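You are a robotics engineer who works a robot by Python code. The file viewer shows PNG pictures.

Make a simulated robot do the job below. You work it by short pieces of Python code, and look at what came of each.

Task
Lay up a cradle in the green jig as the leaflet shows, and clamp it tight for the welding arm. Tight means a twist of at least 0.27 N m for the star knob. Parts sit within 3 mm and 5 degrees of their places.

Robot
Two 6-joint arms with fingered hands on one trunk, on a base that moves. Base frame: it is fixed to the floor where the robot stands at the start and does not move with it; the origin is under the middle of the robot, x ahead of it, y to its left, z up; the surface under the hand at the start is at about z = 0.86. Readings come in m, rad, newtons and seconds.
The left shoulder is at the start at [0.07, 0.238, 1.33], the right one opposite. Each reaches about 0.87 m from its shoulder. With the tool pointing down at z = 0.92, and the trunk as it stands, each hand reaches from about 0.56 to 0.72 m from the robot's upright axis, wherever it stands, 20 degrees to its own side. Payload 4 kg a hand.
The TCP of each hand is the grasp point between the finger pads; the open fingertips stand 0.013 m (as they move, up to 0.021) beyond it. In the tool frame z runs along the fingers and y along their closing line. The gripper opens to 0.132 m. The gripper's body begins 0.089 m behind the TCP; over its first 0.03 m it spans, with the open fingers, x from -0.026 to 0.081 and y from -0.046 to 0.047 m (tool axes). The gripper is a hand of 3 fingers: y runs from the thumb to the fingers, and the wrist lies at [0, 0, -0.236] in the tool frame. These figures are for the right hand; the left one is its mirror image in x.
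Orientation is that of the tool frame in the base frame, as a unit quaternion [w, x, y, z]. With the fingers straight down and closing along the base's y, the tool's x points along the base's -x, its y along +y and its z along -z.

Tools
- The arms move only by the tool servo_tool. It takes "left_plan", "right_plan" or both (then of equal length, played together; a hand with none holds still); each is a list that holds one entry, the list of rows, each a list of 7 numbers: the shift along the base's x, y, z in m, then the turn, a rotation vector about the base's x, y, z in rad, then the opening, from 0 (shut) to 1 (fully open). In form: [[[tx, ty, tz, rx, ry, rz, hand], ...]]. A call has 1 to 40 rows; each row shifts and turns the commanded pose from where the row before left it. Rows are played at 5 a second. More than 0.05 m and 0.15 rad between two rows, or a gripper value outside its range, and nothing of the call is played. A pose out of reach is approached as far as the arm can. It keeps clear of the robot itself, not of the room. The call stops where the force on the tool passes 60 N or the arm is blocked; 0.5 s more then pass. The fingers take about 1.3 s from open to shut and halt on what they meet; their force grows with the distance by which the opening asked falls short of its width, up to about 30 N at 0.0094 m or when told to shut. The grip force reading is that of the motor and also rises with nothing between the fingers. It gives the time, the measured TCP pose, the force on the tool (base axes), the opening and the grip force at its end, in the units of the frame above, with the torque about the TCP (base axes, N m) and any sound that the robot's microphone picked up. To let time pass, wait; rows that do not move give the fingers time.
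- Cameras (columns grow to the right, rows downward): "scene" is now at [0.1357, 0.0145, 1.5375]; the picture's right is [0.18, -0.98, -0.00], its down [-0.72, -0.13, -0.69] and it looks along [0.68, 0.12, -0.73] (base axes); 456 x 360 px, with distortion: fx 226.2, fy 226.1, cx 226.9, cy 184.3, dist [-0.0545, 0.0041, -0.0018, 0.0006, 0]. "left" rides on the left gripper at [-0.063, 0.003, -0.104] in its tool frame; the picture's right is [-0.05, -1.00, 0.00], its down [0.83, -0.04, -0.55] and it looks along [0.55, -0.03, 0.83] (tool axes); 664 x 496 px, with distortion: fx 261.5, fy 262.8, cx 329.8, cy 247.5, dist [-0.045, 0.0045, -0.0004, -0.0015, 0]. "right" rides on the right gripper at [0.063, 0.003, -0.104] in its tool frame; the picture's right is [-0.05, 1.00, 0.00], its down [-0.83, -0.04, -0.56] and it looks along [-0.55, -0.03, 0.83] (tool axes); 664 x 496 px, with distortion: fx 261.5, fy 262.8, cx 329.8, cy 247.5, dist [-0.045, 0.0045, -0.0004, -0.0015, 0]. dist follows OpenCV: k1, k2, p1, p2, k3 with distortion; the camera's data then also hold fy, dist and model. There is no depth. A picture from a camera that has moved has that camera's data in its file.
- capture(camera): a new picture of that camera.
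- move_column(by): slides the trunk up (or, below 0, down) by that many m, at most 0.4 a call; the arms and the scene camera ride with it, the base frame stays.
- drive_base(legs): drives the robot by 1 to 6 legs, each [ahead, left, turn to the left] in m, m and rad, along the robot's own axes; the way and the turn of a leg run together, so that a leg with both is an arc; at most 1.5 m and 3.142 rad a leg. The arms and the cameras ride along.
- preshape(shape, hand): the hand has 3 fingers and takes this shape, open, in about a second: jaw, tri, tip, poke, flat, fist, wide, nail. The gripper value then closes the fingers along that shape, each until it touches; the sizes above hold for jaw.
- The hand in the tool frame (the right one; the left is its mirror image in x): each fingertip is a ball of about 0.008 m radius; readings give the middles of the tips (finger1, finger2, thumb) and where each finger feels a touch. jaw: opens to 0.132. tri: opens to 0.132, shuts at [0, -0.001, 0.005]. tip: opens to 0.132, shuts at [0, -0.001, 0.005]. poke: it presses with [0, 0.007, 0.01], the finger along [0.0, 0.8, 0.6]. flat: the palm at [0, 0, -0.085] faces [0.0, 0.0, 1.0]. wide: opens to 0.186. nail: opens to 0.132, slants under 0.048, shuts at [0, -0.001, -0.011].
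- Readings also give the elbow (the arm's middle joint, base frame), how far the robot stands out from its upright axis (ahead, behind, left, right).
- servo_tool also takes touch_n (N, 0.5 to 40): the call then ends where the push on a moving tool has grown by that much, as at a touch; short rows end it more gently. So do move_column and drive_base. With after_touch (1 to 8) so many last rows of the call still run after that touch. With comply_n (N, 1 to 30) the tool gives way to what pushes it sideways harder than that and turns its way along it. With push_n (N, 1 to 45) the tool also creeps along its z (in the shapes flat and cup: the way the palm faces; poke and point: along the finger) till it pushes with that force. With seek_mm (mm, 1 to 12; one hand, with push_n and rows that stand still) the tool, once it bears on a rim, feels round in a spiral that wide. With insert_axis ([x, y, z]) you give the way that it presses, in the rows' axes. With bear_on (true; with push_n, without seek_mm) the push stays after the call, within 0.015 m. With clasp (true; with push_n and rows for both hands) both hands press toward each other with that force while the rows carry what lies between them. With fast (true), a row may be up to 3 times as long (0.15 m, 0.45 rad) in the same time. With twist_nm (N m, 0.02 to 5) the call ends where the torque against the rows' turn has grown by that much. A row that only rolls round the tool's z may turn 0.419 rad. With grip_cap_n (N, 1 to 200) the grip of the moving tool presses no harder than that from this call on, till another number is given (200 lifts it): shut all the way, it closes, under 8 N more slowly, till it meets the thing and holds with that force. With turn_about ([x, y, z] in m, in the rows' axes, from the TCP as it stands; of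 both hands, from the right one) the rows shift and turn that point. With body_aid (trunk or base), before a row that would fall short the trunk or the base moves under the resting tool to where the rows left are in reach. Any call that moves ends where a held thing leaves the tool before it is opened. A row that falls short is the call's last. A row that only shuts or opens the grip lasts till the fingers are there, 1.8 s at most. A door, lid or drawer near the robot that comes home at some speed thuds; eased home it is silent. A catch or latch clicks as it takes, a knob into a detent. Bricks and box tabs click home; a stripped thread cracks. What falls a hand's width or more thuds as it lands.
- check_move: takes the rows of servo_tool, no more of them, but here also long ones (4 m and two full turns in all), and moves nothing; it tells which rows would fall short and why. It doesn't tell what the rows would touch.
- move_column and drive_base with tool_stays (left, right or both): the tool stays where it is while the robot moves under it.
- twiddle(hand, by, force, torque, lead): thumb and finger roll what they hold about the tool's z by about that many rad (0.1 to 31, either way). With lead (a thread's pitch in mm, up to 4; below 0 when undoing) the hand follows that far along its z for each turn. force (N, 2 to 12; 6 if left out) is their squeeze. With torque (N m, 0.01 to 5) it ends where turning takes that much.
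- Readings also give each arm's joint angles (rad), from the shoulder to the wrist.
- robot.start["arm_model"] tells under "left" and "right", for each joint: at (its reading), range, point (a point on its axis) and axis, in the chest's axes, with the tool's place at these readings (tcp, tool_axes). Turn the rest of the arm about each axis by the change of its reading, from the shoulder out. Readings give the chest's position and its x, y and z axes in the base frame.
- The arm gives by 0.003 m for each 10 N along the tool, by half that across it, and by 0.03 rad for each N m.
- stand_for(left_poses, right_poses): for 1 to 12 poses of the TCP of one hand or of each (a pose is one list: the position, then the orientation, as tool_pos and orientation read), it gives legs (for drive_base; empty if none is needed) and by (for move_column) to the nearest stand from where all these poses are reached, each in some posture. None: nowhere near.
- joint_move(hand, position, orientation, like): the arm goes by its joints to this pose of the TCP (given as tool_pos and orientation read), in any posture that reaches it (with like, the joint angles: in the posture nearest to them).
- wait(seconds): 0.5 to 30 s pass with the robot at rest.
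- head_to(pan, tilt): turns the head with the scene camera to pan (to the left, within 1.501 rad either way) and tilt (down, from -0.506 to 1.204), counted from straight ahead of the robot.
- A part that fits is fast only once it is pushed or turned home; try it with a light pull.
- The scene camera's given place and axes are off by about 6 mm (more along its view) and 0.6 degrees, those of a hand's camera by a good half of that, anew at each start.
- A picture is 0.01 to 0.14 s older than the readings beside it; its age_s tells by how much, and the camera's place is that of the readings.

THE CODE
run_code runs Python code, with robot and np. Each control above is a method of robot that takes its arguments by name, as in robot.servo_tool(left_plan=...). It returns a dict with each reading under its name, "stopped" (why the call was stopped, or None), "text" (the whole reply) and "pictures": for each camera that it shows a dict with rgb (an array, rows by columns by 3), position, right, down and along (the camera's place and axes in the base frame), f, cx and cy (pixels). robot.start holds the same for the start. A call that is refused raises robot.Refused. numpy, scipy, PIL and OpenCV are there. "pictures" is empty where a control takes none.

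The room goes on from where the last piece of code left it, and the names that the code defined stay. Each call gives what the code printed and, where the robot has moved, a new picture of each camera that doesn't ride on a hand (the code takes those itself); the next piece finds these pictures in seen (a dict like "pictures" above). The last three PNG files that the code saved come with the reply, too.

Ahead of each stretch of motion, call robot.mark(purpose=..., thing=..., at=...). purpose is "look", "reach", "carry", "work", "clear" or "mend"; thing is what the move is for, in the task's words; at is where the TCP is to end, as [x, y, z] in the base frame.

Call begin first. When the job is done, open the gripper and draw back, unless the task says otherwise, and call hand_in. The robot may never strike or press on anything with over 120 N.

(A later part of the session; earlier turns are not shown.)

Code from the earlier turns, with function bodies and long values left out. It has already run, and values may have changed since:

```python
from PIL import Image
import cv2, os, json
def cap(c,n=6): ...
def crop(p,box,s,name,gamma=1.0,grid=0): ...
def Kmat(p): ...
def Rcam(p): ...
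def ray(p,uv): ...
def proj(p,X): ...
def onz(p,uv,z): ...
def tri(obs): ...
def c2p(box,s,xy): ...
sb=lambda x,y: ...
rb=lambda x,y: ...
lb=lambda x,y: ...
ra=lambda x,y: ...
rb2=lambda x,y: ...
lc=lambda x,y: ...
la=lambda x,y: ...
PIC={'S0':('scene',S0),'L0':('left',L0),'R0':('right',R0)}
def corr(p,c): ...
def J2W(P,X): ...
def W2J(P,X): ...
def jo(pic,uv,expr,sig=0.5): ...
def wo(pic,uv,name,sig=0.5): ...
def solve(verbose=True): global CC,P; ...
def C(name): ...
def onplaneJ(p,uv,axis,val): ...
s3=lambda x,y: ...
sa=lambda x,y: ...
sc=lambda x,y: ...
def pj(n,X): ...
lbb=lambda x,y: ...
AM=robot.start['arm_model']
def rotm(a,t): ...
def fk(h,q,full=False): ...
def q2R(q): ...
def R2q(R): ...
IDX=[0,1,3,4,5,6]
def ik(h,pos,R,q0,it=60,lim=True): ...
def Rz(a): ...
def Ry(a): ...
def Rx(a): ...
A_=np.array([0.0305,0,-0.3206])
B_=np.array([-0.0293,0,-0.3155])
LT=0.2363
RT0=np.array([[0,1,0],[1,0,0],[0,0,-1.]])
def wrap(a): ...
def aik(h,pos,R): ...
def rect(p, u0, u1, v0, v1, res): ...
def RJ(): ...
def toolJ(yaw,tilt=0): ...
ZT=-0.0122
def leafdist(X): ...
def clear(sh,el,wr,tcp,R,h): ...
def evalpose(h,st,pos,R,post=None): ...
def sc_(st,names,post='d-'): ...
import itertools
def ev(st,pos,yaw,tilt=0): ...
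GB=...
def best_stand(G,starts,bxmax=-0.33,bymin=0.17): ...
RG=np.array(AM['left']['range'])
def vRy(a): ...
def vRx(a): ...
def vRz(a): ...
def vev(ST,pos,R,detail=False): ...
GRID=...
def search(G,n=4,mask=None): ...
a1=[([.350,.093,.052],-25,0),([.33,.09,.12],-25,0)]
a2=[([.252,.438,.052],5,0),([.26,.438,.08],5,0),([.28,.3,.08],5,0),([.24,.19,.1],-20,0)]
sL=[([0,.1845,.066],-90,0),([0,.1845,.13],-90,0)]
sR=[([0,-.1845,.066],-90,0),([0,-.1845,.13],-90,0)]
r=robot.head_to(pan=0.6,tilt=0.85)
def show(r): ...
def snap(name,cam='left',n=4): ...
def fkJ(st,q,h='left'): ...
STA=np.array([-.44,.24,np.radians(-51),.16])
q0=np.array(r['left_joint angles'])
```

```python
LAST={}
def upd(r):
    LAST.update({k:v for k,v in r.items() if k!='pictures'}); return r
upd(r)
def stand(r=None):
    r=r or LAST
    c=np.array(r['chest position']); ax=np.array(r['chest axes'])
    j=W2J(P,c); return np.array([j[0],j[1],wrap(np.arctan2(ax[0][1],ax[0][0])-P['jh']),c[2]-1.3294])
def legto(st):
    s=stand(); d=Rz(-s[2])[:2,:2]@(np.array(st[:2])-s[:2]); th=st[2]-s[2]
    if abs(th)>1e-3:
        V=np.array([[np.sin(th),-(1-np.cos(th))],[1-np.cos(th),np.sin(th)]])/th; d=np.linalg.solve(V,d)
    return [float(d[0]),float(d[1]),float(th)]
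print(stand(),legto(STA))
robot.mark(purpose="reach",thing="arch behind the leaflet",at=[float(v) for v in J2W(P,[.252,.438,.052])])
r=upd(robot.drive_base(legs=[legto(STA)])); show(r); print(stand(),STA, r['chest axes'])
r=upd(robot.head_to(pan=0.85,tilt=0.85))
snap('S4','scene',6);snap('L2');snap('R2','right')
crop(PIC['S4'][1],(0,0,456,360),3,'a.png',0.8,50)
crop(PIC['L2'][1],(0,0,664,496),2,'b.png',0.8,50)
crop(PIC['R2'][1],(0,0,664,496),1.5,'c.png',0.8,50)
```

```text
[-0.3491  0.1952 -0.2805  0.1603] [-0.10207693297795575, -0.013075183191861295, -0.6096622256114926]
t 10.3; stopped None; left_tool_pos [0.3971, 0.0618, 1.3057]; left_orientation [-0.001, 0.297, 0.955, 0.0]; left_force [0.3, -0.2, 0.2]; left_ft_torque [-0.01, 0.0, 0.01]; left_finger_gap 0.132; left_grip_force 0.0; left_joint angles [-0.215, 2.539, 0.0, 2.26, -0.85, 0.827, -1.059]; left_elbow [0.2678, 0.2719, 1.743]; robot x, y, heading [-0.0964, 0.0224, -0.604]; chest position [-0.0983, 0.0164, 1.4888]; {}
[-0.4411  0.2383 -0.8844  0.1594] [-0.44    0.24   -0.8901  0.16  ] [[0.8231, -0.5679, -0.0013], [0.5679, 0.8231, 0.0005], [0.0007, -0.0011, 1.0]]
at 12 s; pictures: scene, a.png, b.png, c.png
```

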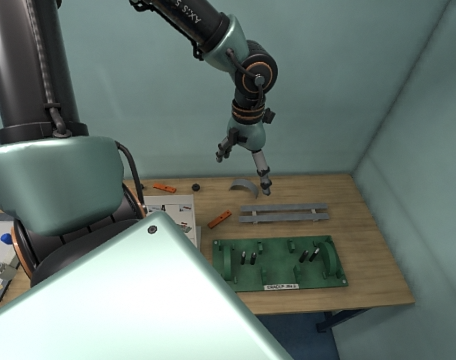

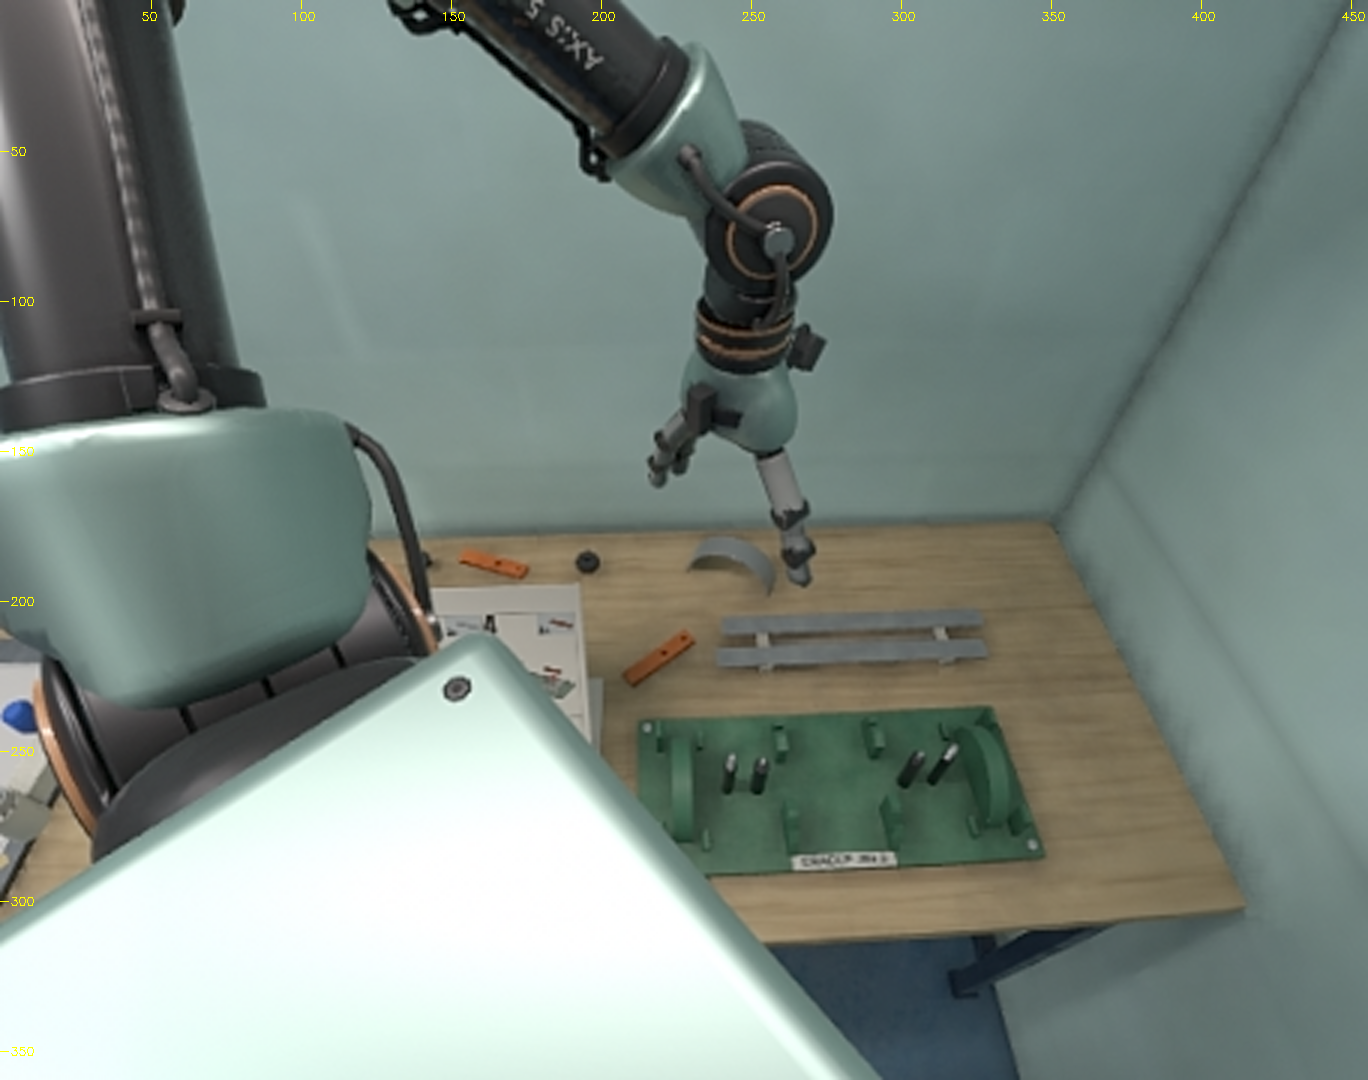

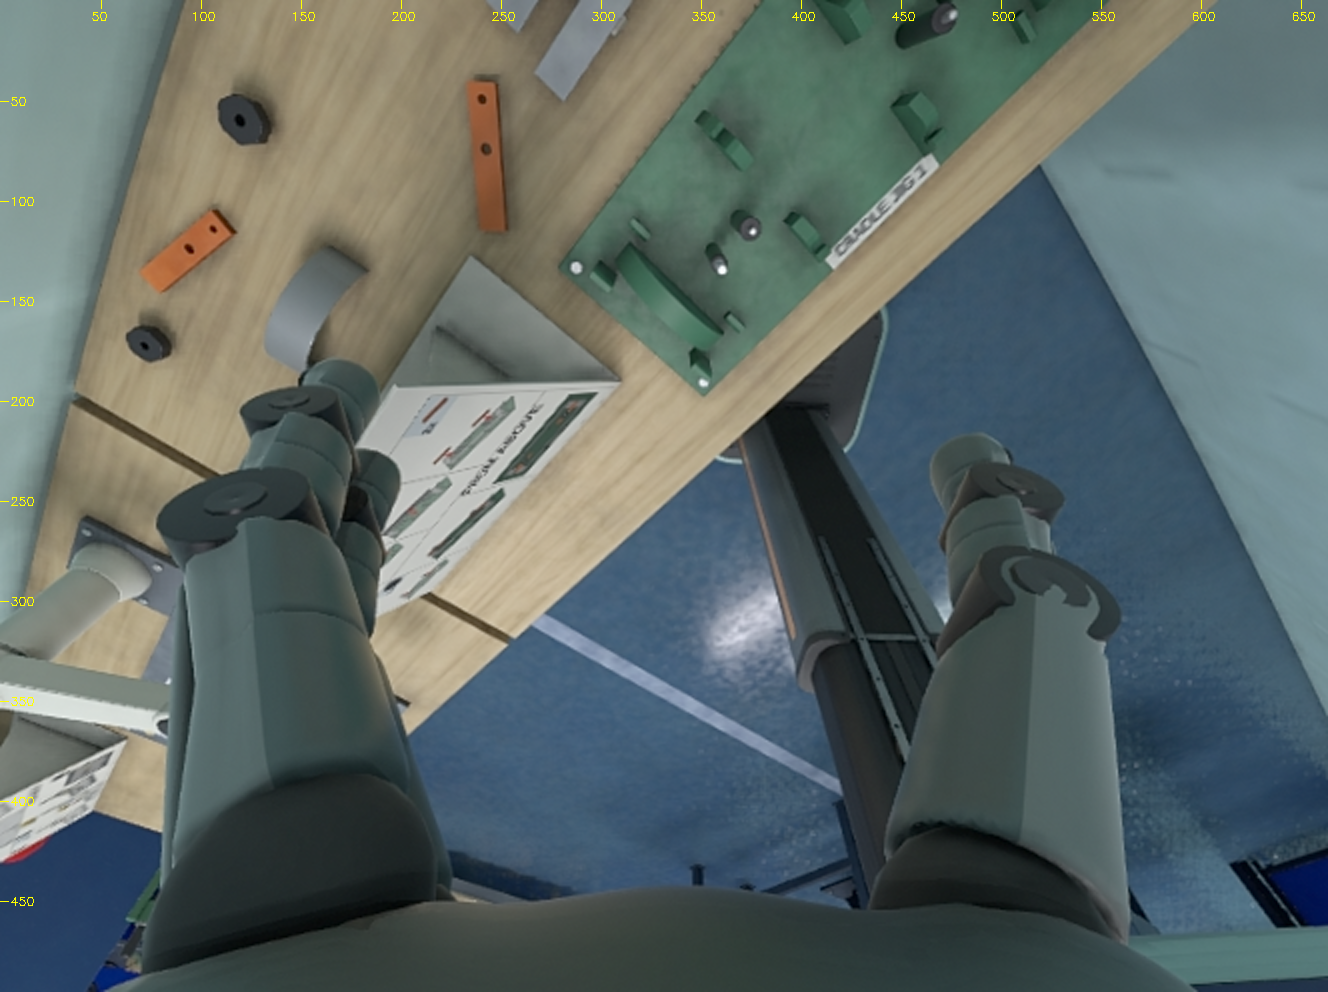

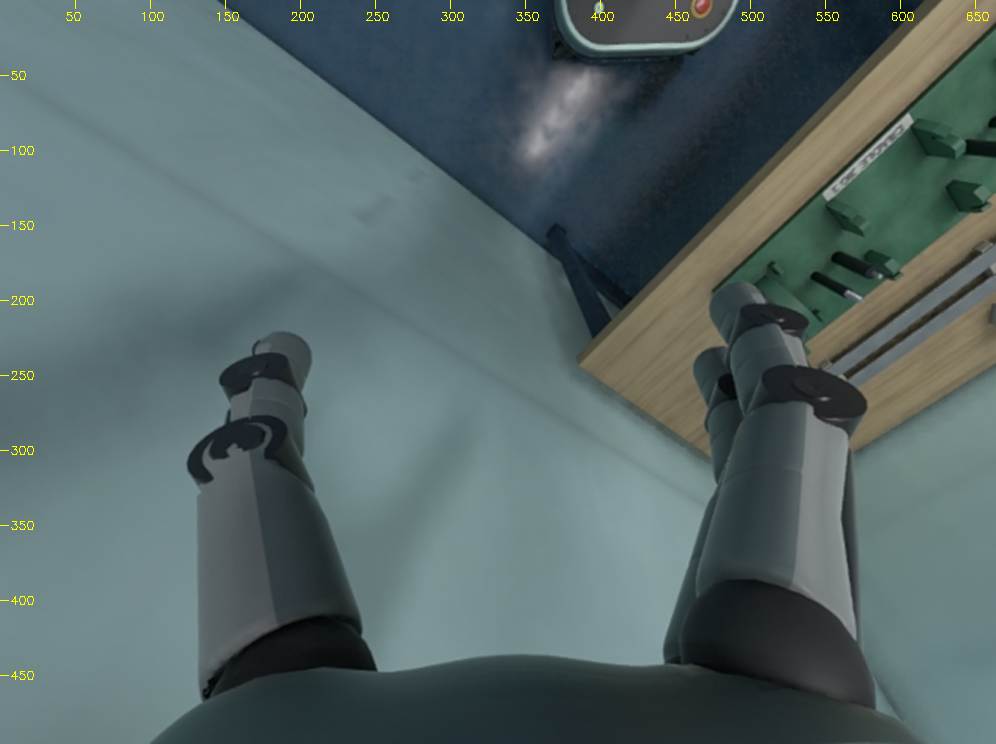

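```python
def circ(c,r,z=None,n=24):
    a=np.linspace(0,2*np.pi,n+1); return np.stack([c[0]+r*np.cos(a),c[1]+r*np.sin(a),np.full_like(a,c[2])],1)
def box(x0,x1,y0,y1,z0,z1):
    L=[np.array([[x0,y0,z],[x1,y0,z],[x1,y1,z],[x0,y1,z],[x0,y0,z]]) for z in (z0,z1)]
    return L+[np.array([[x,y,z0],[x,y,z1]]) for x in (x0,x1) for y in (y0,y1)]
JG=dict(sR=0.0635,sz=-0.001,s0=0.174,s1=0.195,i0=0.1565,i1=0.1633,ih=0.012,o0=0.206,o1=0.213,oh=0.04,x0=0.0525,x1=0.0725,hz=0.066)
def jiglines():
    p=P; g=JG; L=[box(-p['px'],p['px'],-p['py'],p['py'],0,0)[0]]
    prof=np.array([[p['qx0'],0],[p['qx0'],p['qz0']],[p['qx2'],p['qz2']],[.0524,.0423],[.0655,.0213],[.0687,.0236],[.0667,.0276],[.0644,.0373],[.0684,.0388],[.0755,.027],[p['qx1'],0],[p['qx0'],0]])
    for sy in (1,-1):
        L+=[circ([0,sy*p['sy'],p['sz']],.004),circ([0,sy*p['ny'],p['nz']],.001),circ([0,sy*p['ny'],g['hz']],.009),circ([0,sy*p['ny'],0],.009),circ([0,sy*p['sy'],0],.006)]
        a0=np.arcsin(-g['sz']/g['sR']); a=np.linspace(a0,np.pi-a0,25)
        for y in (g['s0'],g['s1']): L.append(np.stack([g['sR']*np.cos(a),a*0+sy*y,g['sz']+g['sR']*np.sin(a)],1))
        for sx in (1,-1):
            L.append(circ([sx*p['bx'],sy*p['by'],p['bz']],.0055))
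            L+=box(sx*g['x0'],sx*g['x1'],sy*g['i0'],sy*g['i1'],0,g['ih'])+box(sx*g['x0'],sx*g['x1'],sy*g['o0'],sy*g['o1'],0,g['oh'])
            for t in (1,-1): L.append(np.stack([sx*prof[:,0],prof[:,0]*0+sy*p['qy']+t*p['qt'],prof[:,1]],1))
    return L
def dens(l,step=0.004):
    o=[l[0]]
    for a,b in zip(l[:-1],l[1:]):
        n=max(1,int(np.linalg.norm(b-a)/step)); o+=list(a+(b-a)*np.linspace(0,1,n+1)[1:,None])
    return np.array(o)
def view(name,bx=None,s=2,out='a.png',gamma=0.7,lines=None,jig=False,grid=20,col=(255,60,255)):
    p=C(name); H,W=p['rgb'].shape[:2]; bx=bx or (0,0,W,H)
    a=crop(p,bx,s,out,gamma,grid)
    for LL,cc in [(jiglines() if jig else [],(255,255,0)),(lines or [],col)]:
        for l in LL:
            X=J2W(P,dens(np.array(l,float))); Xc=(X-p['position'])@Rcam(p).T
            ok=(Xc[:,2]>0.01)&(np.hypot(Xc[:,0],Xc[:,1])<2.0*Xc[:,2])
            if ok.sum()<2: continue
            uv=(proj(p,X[ok])-np.array(bx[:2])+0.5)*s-0.5
            cv2.polylines(a,[np.round(uv*16).astype(np.int32)],False,cc,1,cv2.LINE_AA,4)
    Image.fromarray(a).save(out)
view('L2',(50,20,270,200),6,'a.png')
view('L2',(270,0,530,205),5,'b.png',jig=True)
view('L2',(270,0,530,205),5,'c.png',gamma=0.6)
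```

```text
at 12 s; pictures: a.png, b.png, c.png
```

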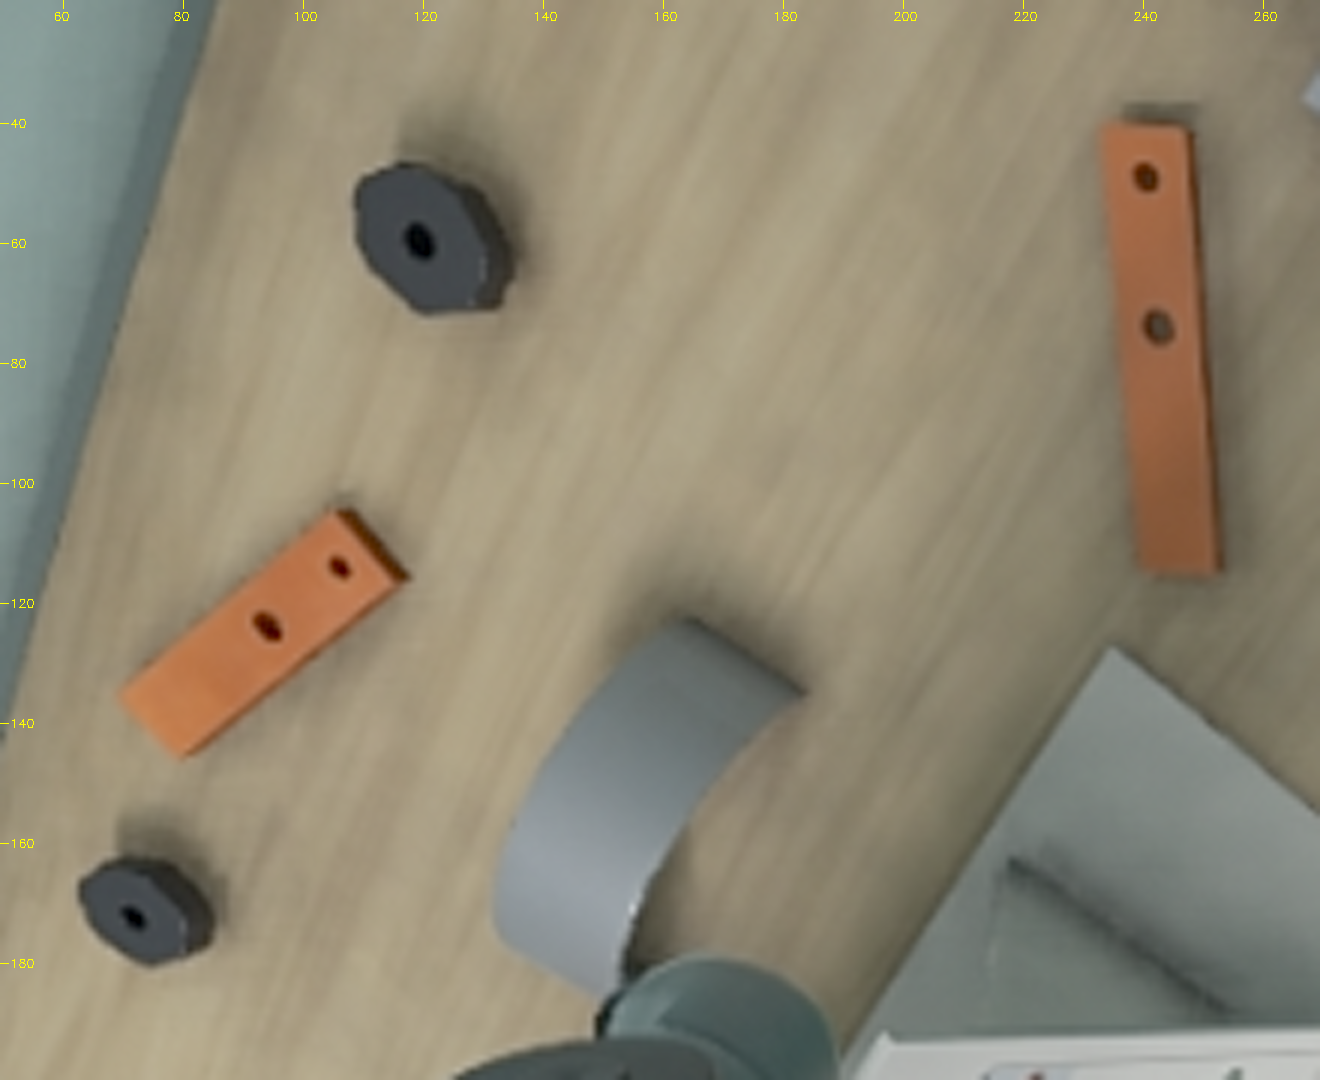

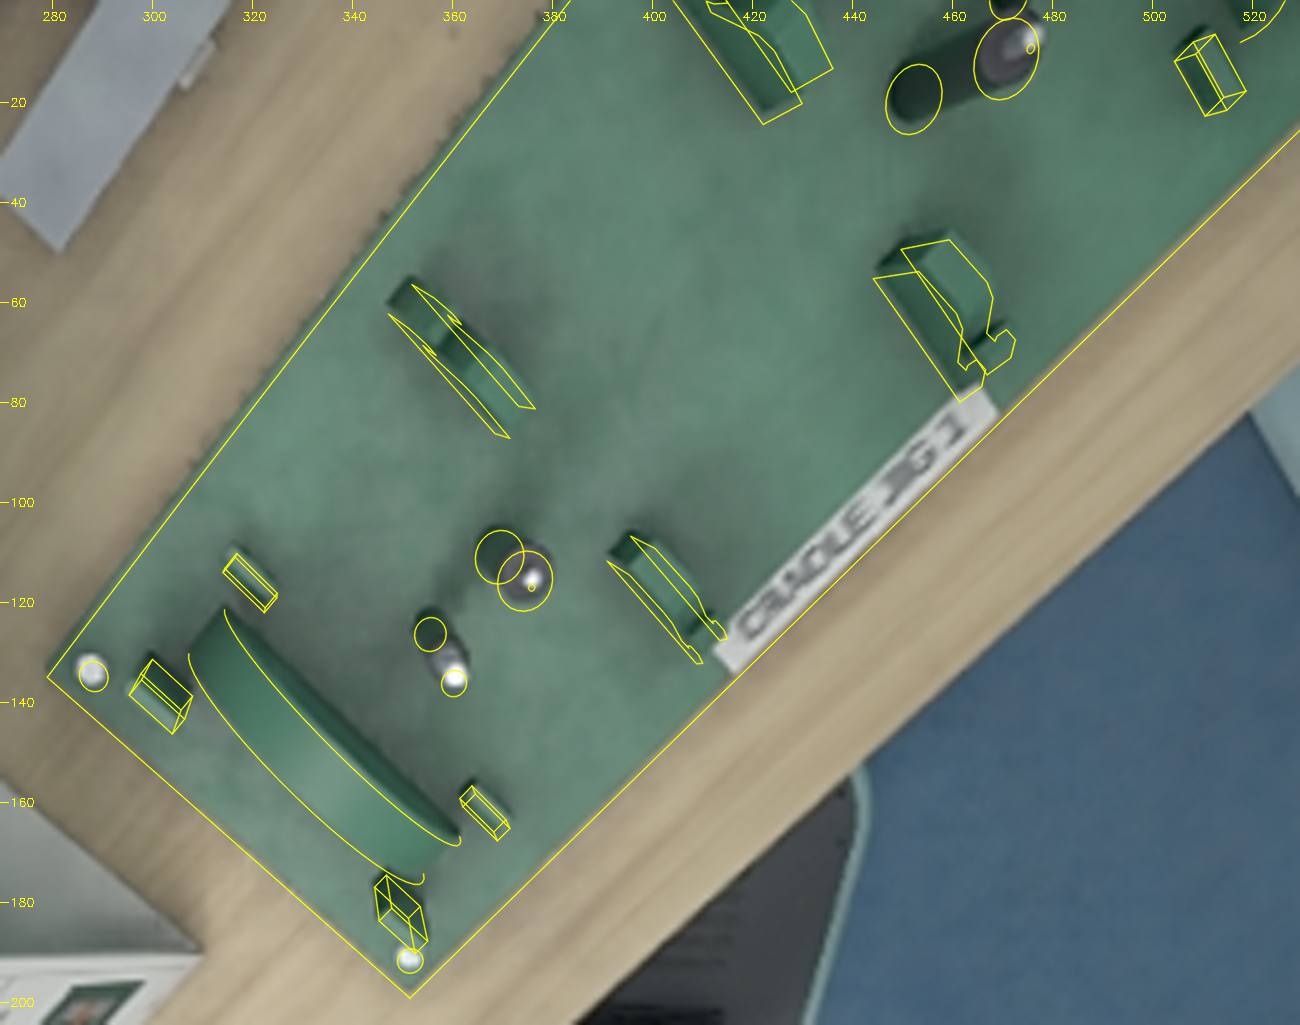

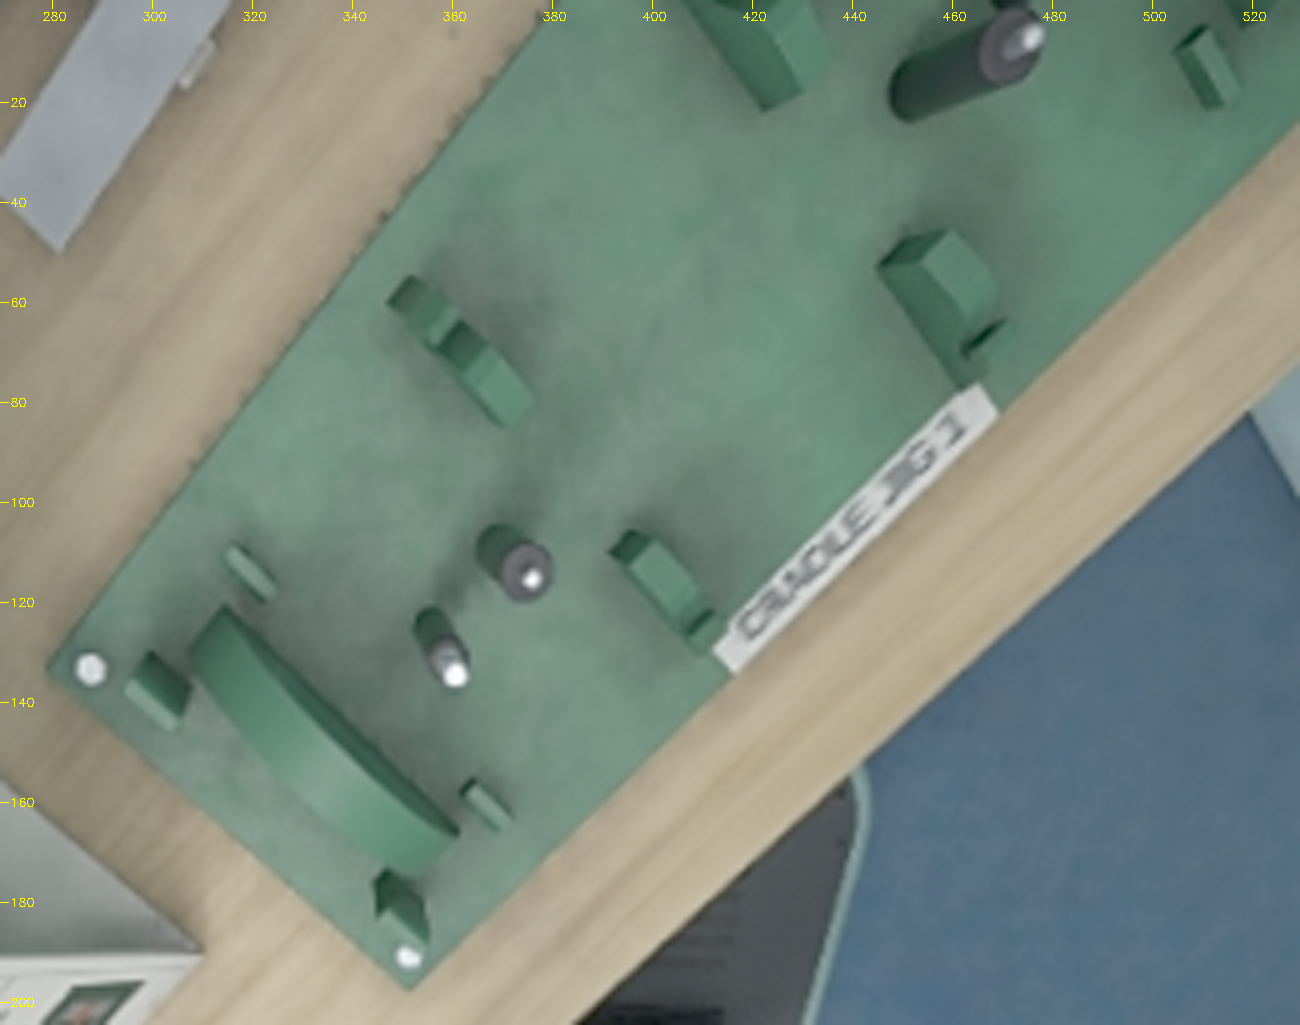

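```python
st=stand(); q0=np.array(LAST['left_joint angles'])
for tgt,yaw,tilt in [([.13,.10,.19],0,0),([.15,.05,.22],0,0),([.17,.08,.22],0,0),([.17,.12,.21],0,10),([.15,.12,.22],0,15),([.12,.10,.24],0,20)]:
    m,q1,d=vev(st,tgt,toolJ(yaw,tilt),True); q1=q1[0]
    T=np.array([fkJ(st,q0+(q1-q0)*t)[0] for t in np.linspace(0,1,21)])
    a,b=T[0],T[-1]; u=(b-a)/np.linalg.norm(b-a); tt=np.clip((T-a)@u,0,np.linalg.norm(b-a)); dev=np.linalg.norm(T-a-tt[:,None]*u,axis=1).max()
    print(tgt,tilt,m,q1,'dev',round(dev,3),'xmax',T[:,0].max().round(3))
l2=lambda x,y:c2p((50,20),6,(x,y))
L=C('L2')
for n,q,z in [('knob1',(420,242),.885),('knob2',(133,917),.885),('s1 pin',(1146,177),.87),('s1 stud',(1158,326),.87),('s2 pin',(339,567),.87),('s2 stud',(267,627),.87),('a2 foot far',(690,616),.86),('a2 foot near',(806,692),.86)]: pj(n,onz(L,l2(*q),z))
```

```text
[0.13, 0.1, 0.19] 0 [0.062] [ 0.229   0.4008  0.      1.7292  0.4205 -1.9451  0.9506] dev 0.364 xmax 0.398
[0.15, 0.05, 0.22] 0 [0.0026] [ 0.4223  0.2953  0.      1.5828  0.2969 -2.0045  0.8882] dev 0.409 xmax 0.432
[0.17, 0.08, 0.22] 0 [0.0276] [ 0.392   0.4038  0.      1.5891  0.4069 -1.9795  0.8922] dev 0.41 xmax 0.434
[0.17, 0.12, 0.21] 10 [0.1366] [ 0.1912  0.4866  0.      1.8062  0.3674 -1.8705  0.9503] dev 0.351 xmax 0.386
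[0.15, 0.12, 0.22] 15 [0.1164] [ 0.1247  0.4331  0.      1.9435  0.2438 -1.8907  0.9642] dev 0.323 xmax 0.353
[0.12, 0.1, 0.24] 20 [0.0552] [ 0.1149  0.2379  0.      2.06   -0.0337 -1.9519  0.8675] dev 0.305 xmax 0.324
knob1 W [0.6617 0.3171 0.885 ] J [372.5 316.8  12.8]
knob2 W [0.5985 0.5767 0.885 ] J [383.6 583.8  12.8]
s1 pin W [0.5637 0.1377 0.87  ] J [228.6 171.6  -2.2]
s1 stud W [0.5346 0.1587 0.87  ] J [206.5 199.8  -2.2]
s2 pin W [0.6287 0.4231 0.87  ] J [370.1 427.8  -2.2]
s2 stud W [0.6314 0.4596 0.87  ] J [382.8 462.2  -2.2]
a2 foot far W [0.5583 0.3441 0.86  ] J [280.6 371.5 -12.2]
a2 foot near W [0.5212 0.3298 0.86  ] J [241.  367.9 -12.2]
at 12 s; pictures: none, as the robot has not moved
```

```python
tgt=[.16,.12,.22]; Rt=toolJ(0,15)
m,q1,d=vev(st,tgt,Rt,True); print(m,q1)
robot.mark(purpose="reach",thing="arch behind the leaflet",at=[float(v) for v in J2W(P,tgt)])
try:
    r=upd(robot.joint_move(hand='left',position=[float(v) for v in J2W(P,tgt)],orientation=[float(v) for v in R2q(RJ()@Rt)],like=[float(v) for v in q1[0]]))
    show(r); print(r['text'][:600]); print(stand())
    snap('L3'); view('L3',jig=True)
except robot.Refused as e: print('refused',e)
```

```text
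[0.1306] [[ 0.1422  0.4505  0.      1.9129  0.2612 -1.8765  0.9593]]
t 17.3; stopped None; left_tool_pos [0.5134, 0.069, 1.0927]; left_orientation [0.077, 0.598, 0.79, 0.106]; left_force [-0.1, 0.6, 0.4]; left_ft_torque [0.02, 0.01, 0.0]; left_finger_gap 0.132; left_grip_force 0.0; left_joint angles [0.14, 0.449, 0.0, 1.922, 0.257, -1.881, 0.955]; left_elbow [0.2282, 0.2493, 1.2053]; robot x, y, heading [-0.0965, 0.0224, -0.604]; chest position [-0.0977, 0.0152, 1.4881]; {}
t: 17.3
left_tool_pos: [0.5134, 0.069, 1.0927]
left_orientation: [0.077, 0.598, 0.79, 0.106]
left_force: [-0.1, 0.6, 0.4]
left_ft_torque: [0.02, 0.01, 0.0]
left_finger_gap: 0.132
left_grip_force: 0.0
left_shape: jaw
left_fingertips: [[-0.0128, 0.0732, 0.0052], [0.0118, 0.0743, 0.0045], [-0.0001, -0.0752, 0.0046]]
left_joint angles: [0.14, 0.449, 0.0, 1.922, 0.257, -1.881, 0.955]
left_elbow: [0.2282, 0.2493, 1.2053]
right_tool_pos: [0.0341, -0.5134, 1.32]
right_orientation: [0.0, 0.298, 0.955, 0.001]
right_force: [0.3, 0.4, 0.1]
right_ft_torque: [0.01, 0.01, 0.01]
right_finger_gap: 0.1321
right
[-0.4408  0.2369 -0.8844  0.1587]
at 17 s; pictures: scene, a.png
```

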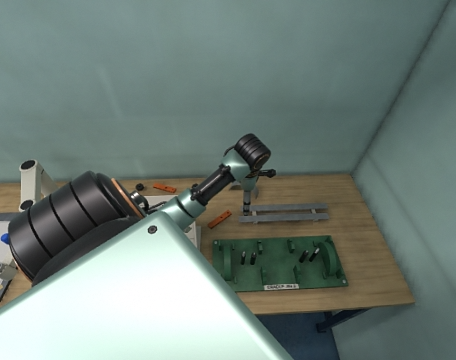

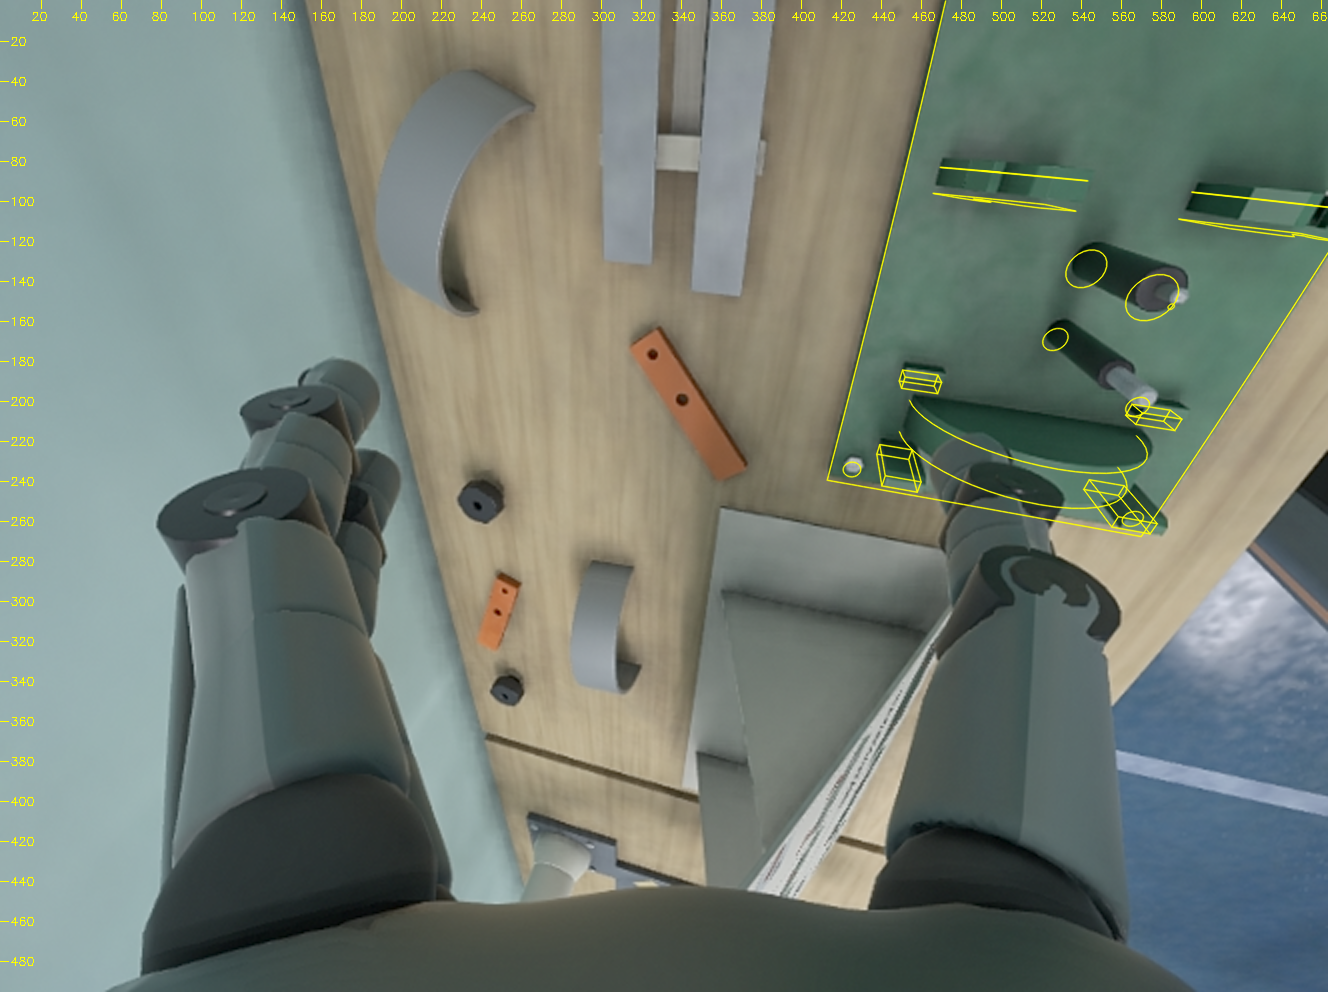

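```python
view('L3',(400,65,664,280),5,'a.png',gamma=0.55)
view('L3',(180,20,400,250),5,'b.png',gamma=0.8)
view('L3',(220,230,380,370),8,'c.png',gamma=0.8)
```

```text
at 17 s; pictures: a.png, b.png, c.png
```

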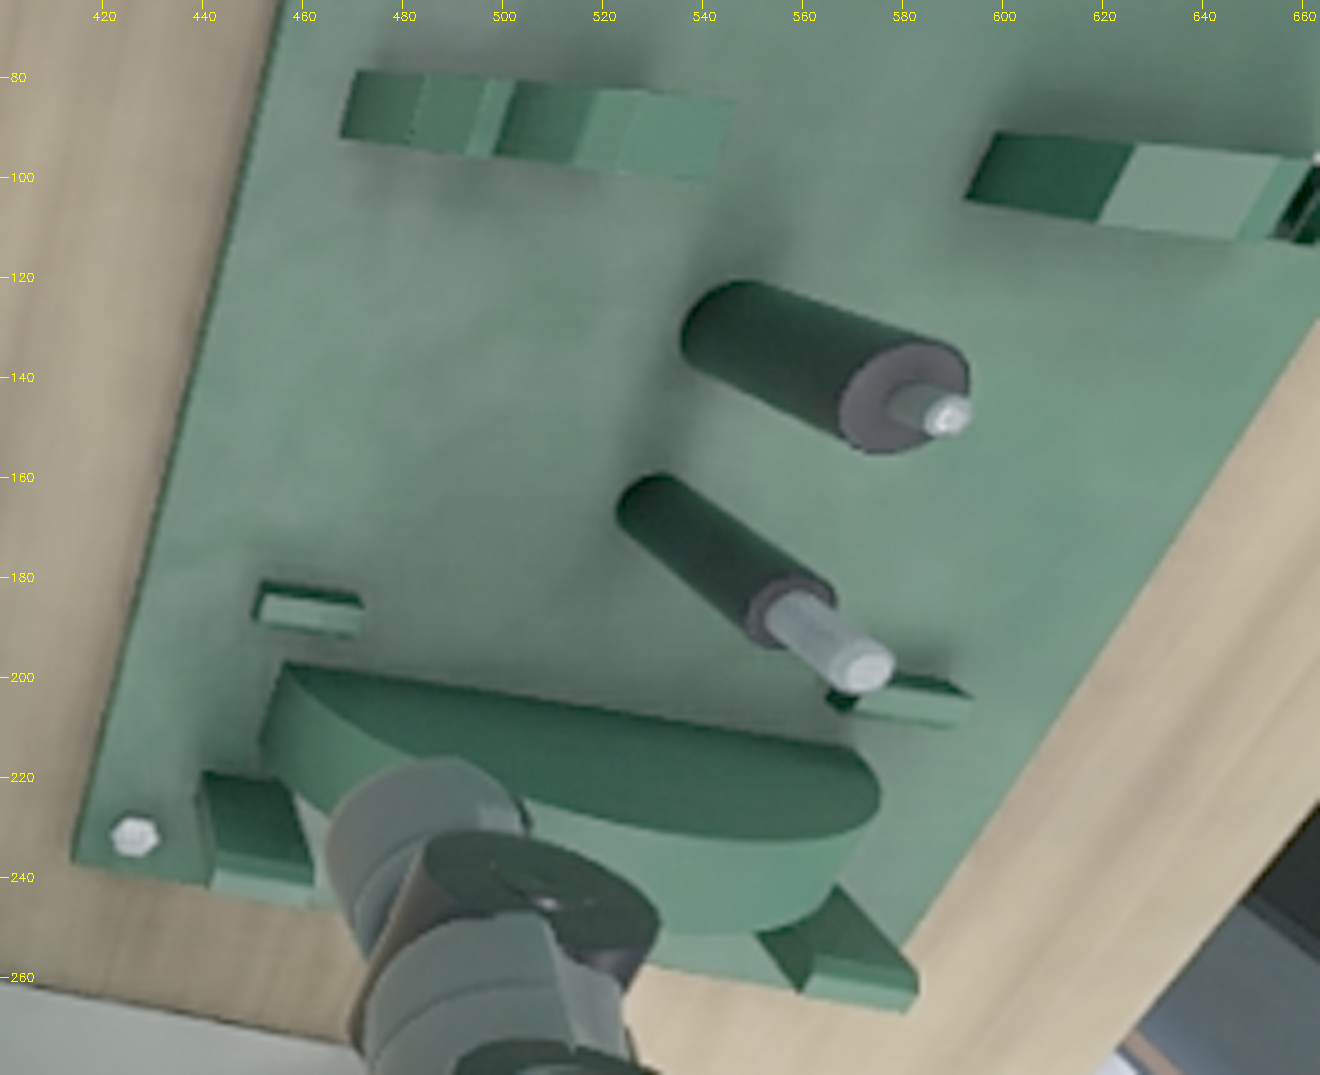

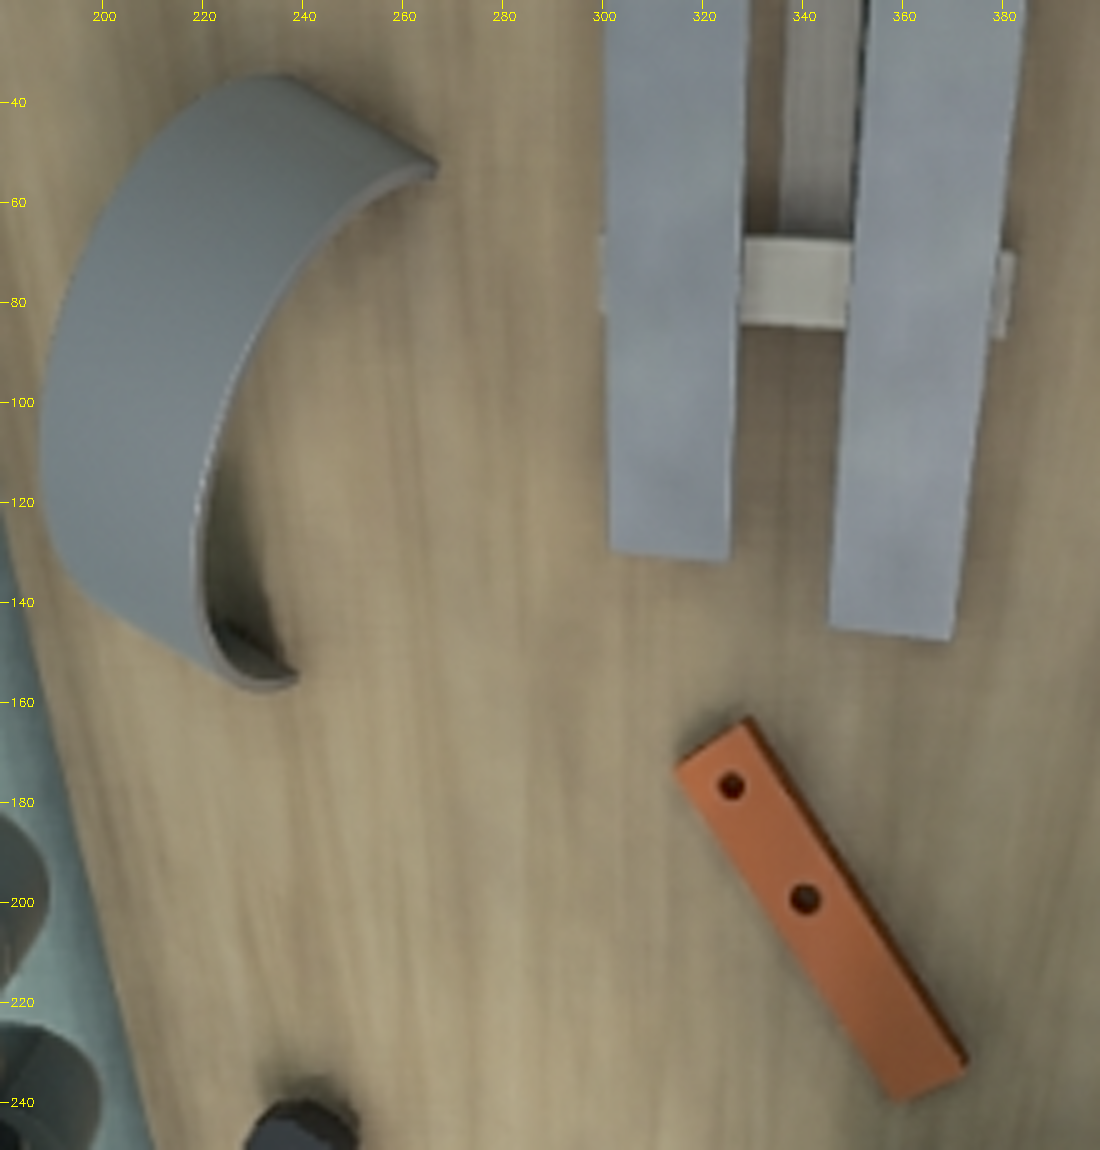

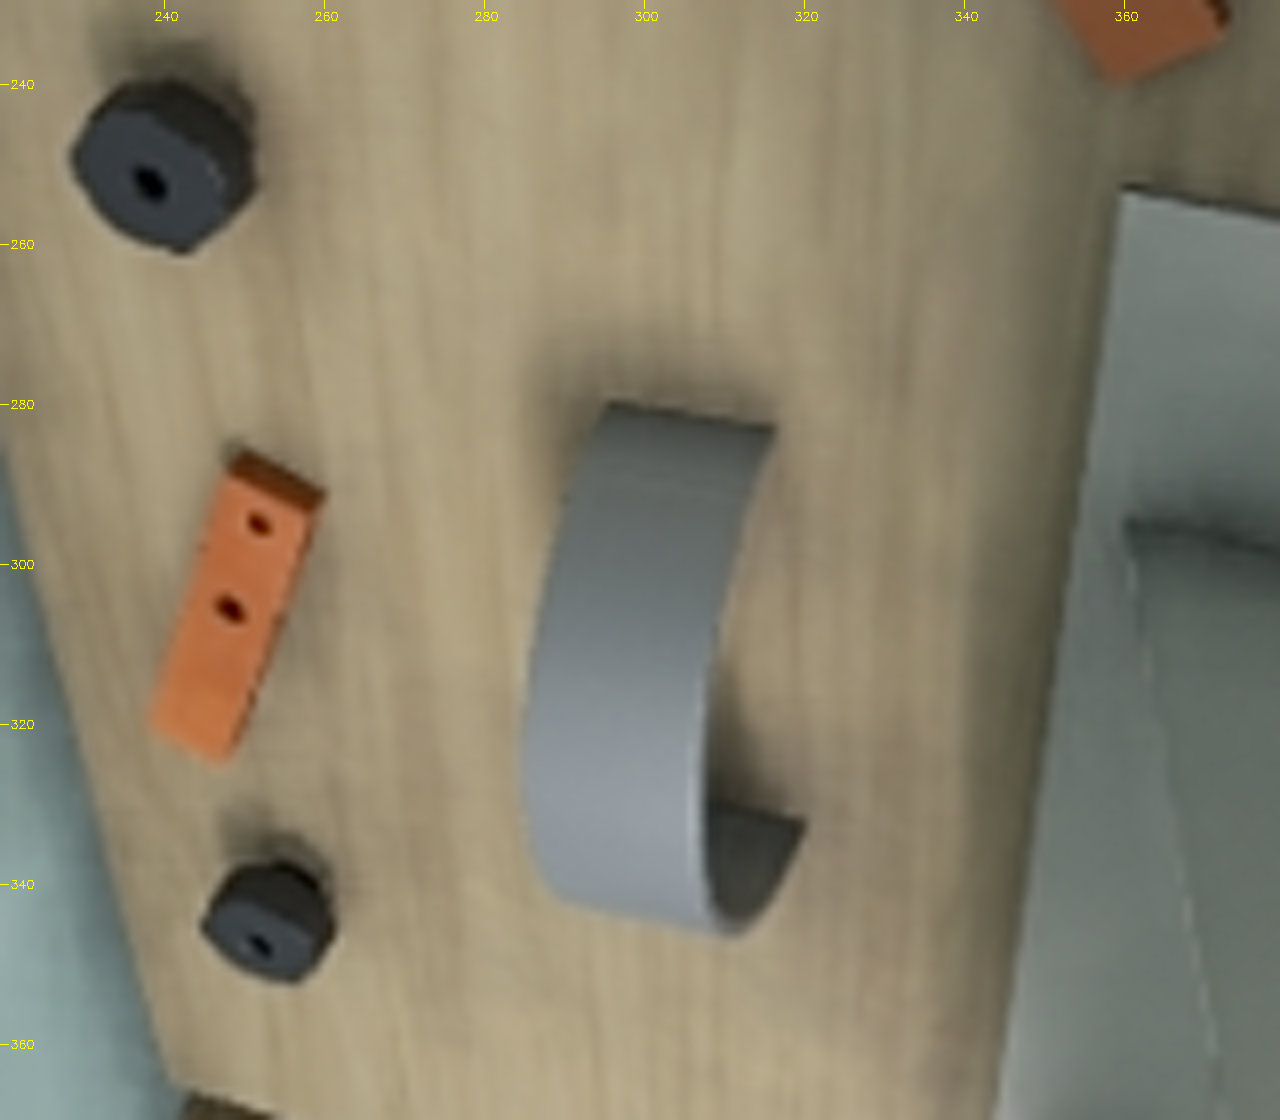

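```python
view('L1',(390,0,664,205),5,'a.png',gamma=0.6)
view('S4',(140,170,360,300),6,'b.png',gamma=0.7)
view('S3',(180,175,400,360),6,'c.png',gamma=0.7)
```

```text
at 17 s; pictures: a.png, b.png, c.png
```

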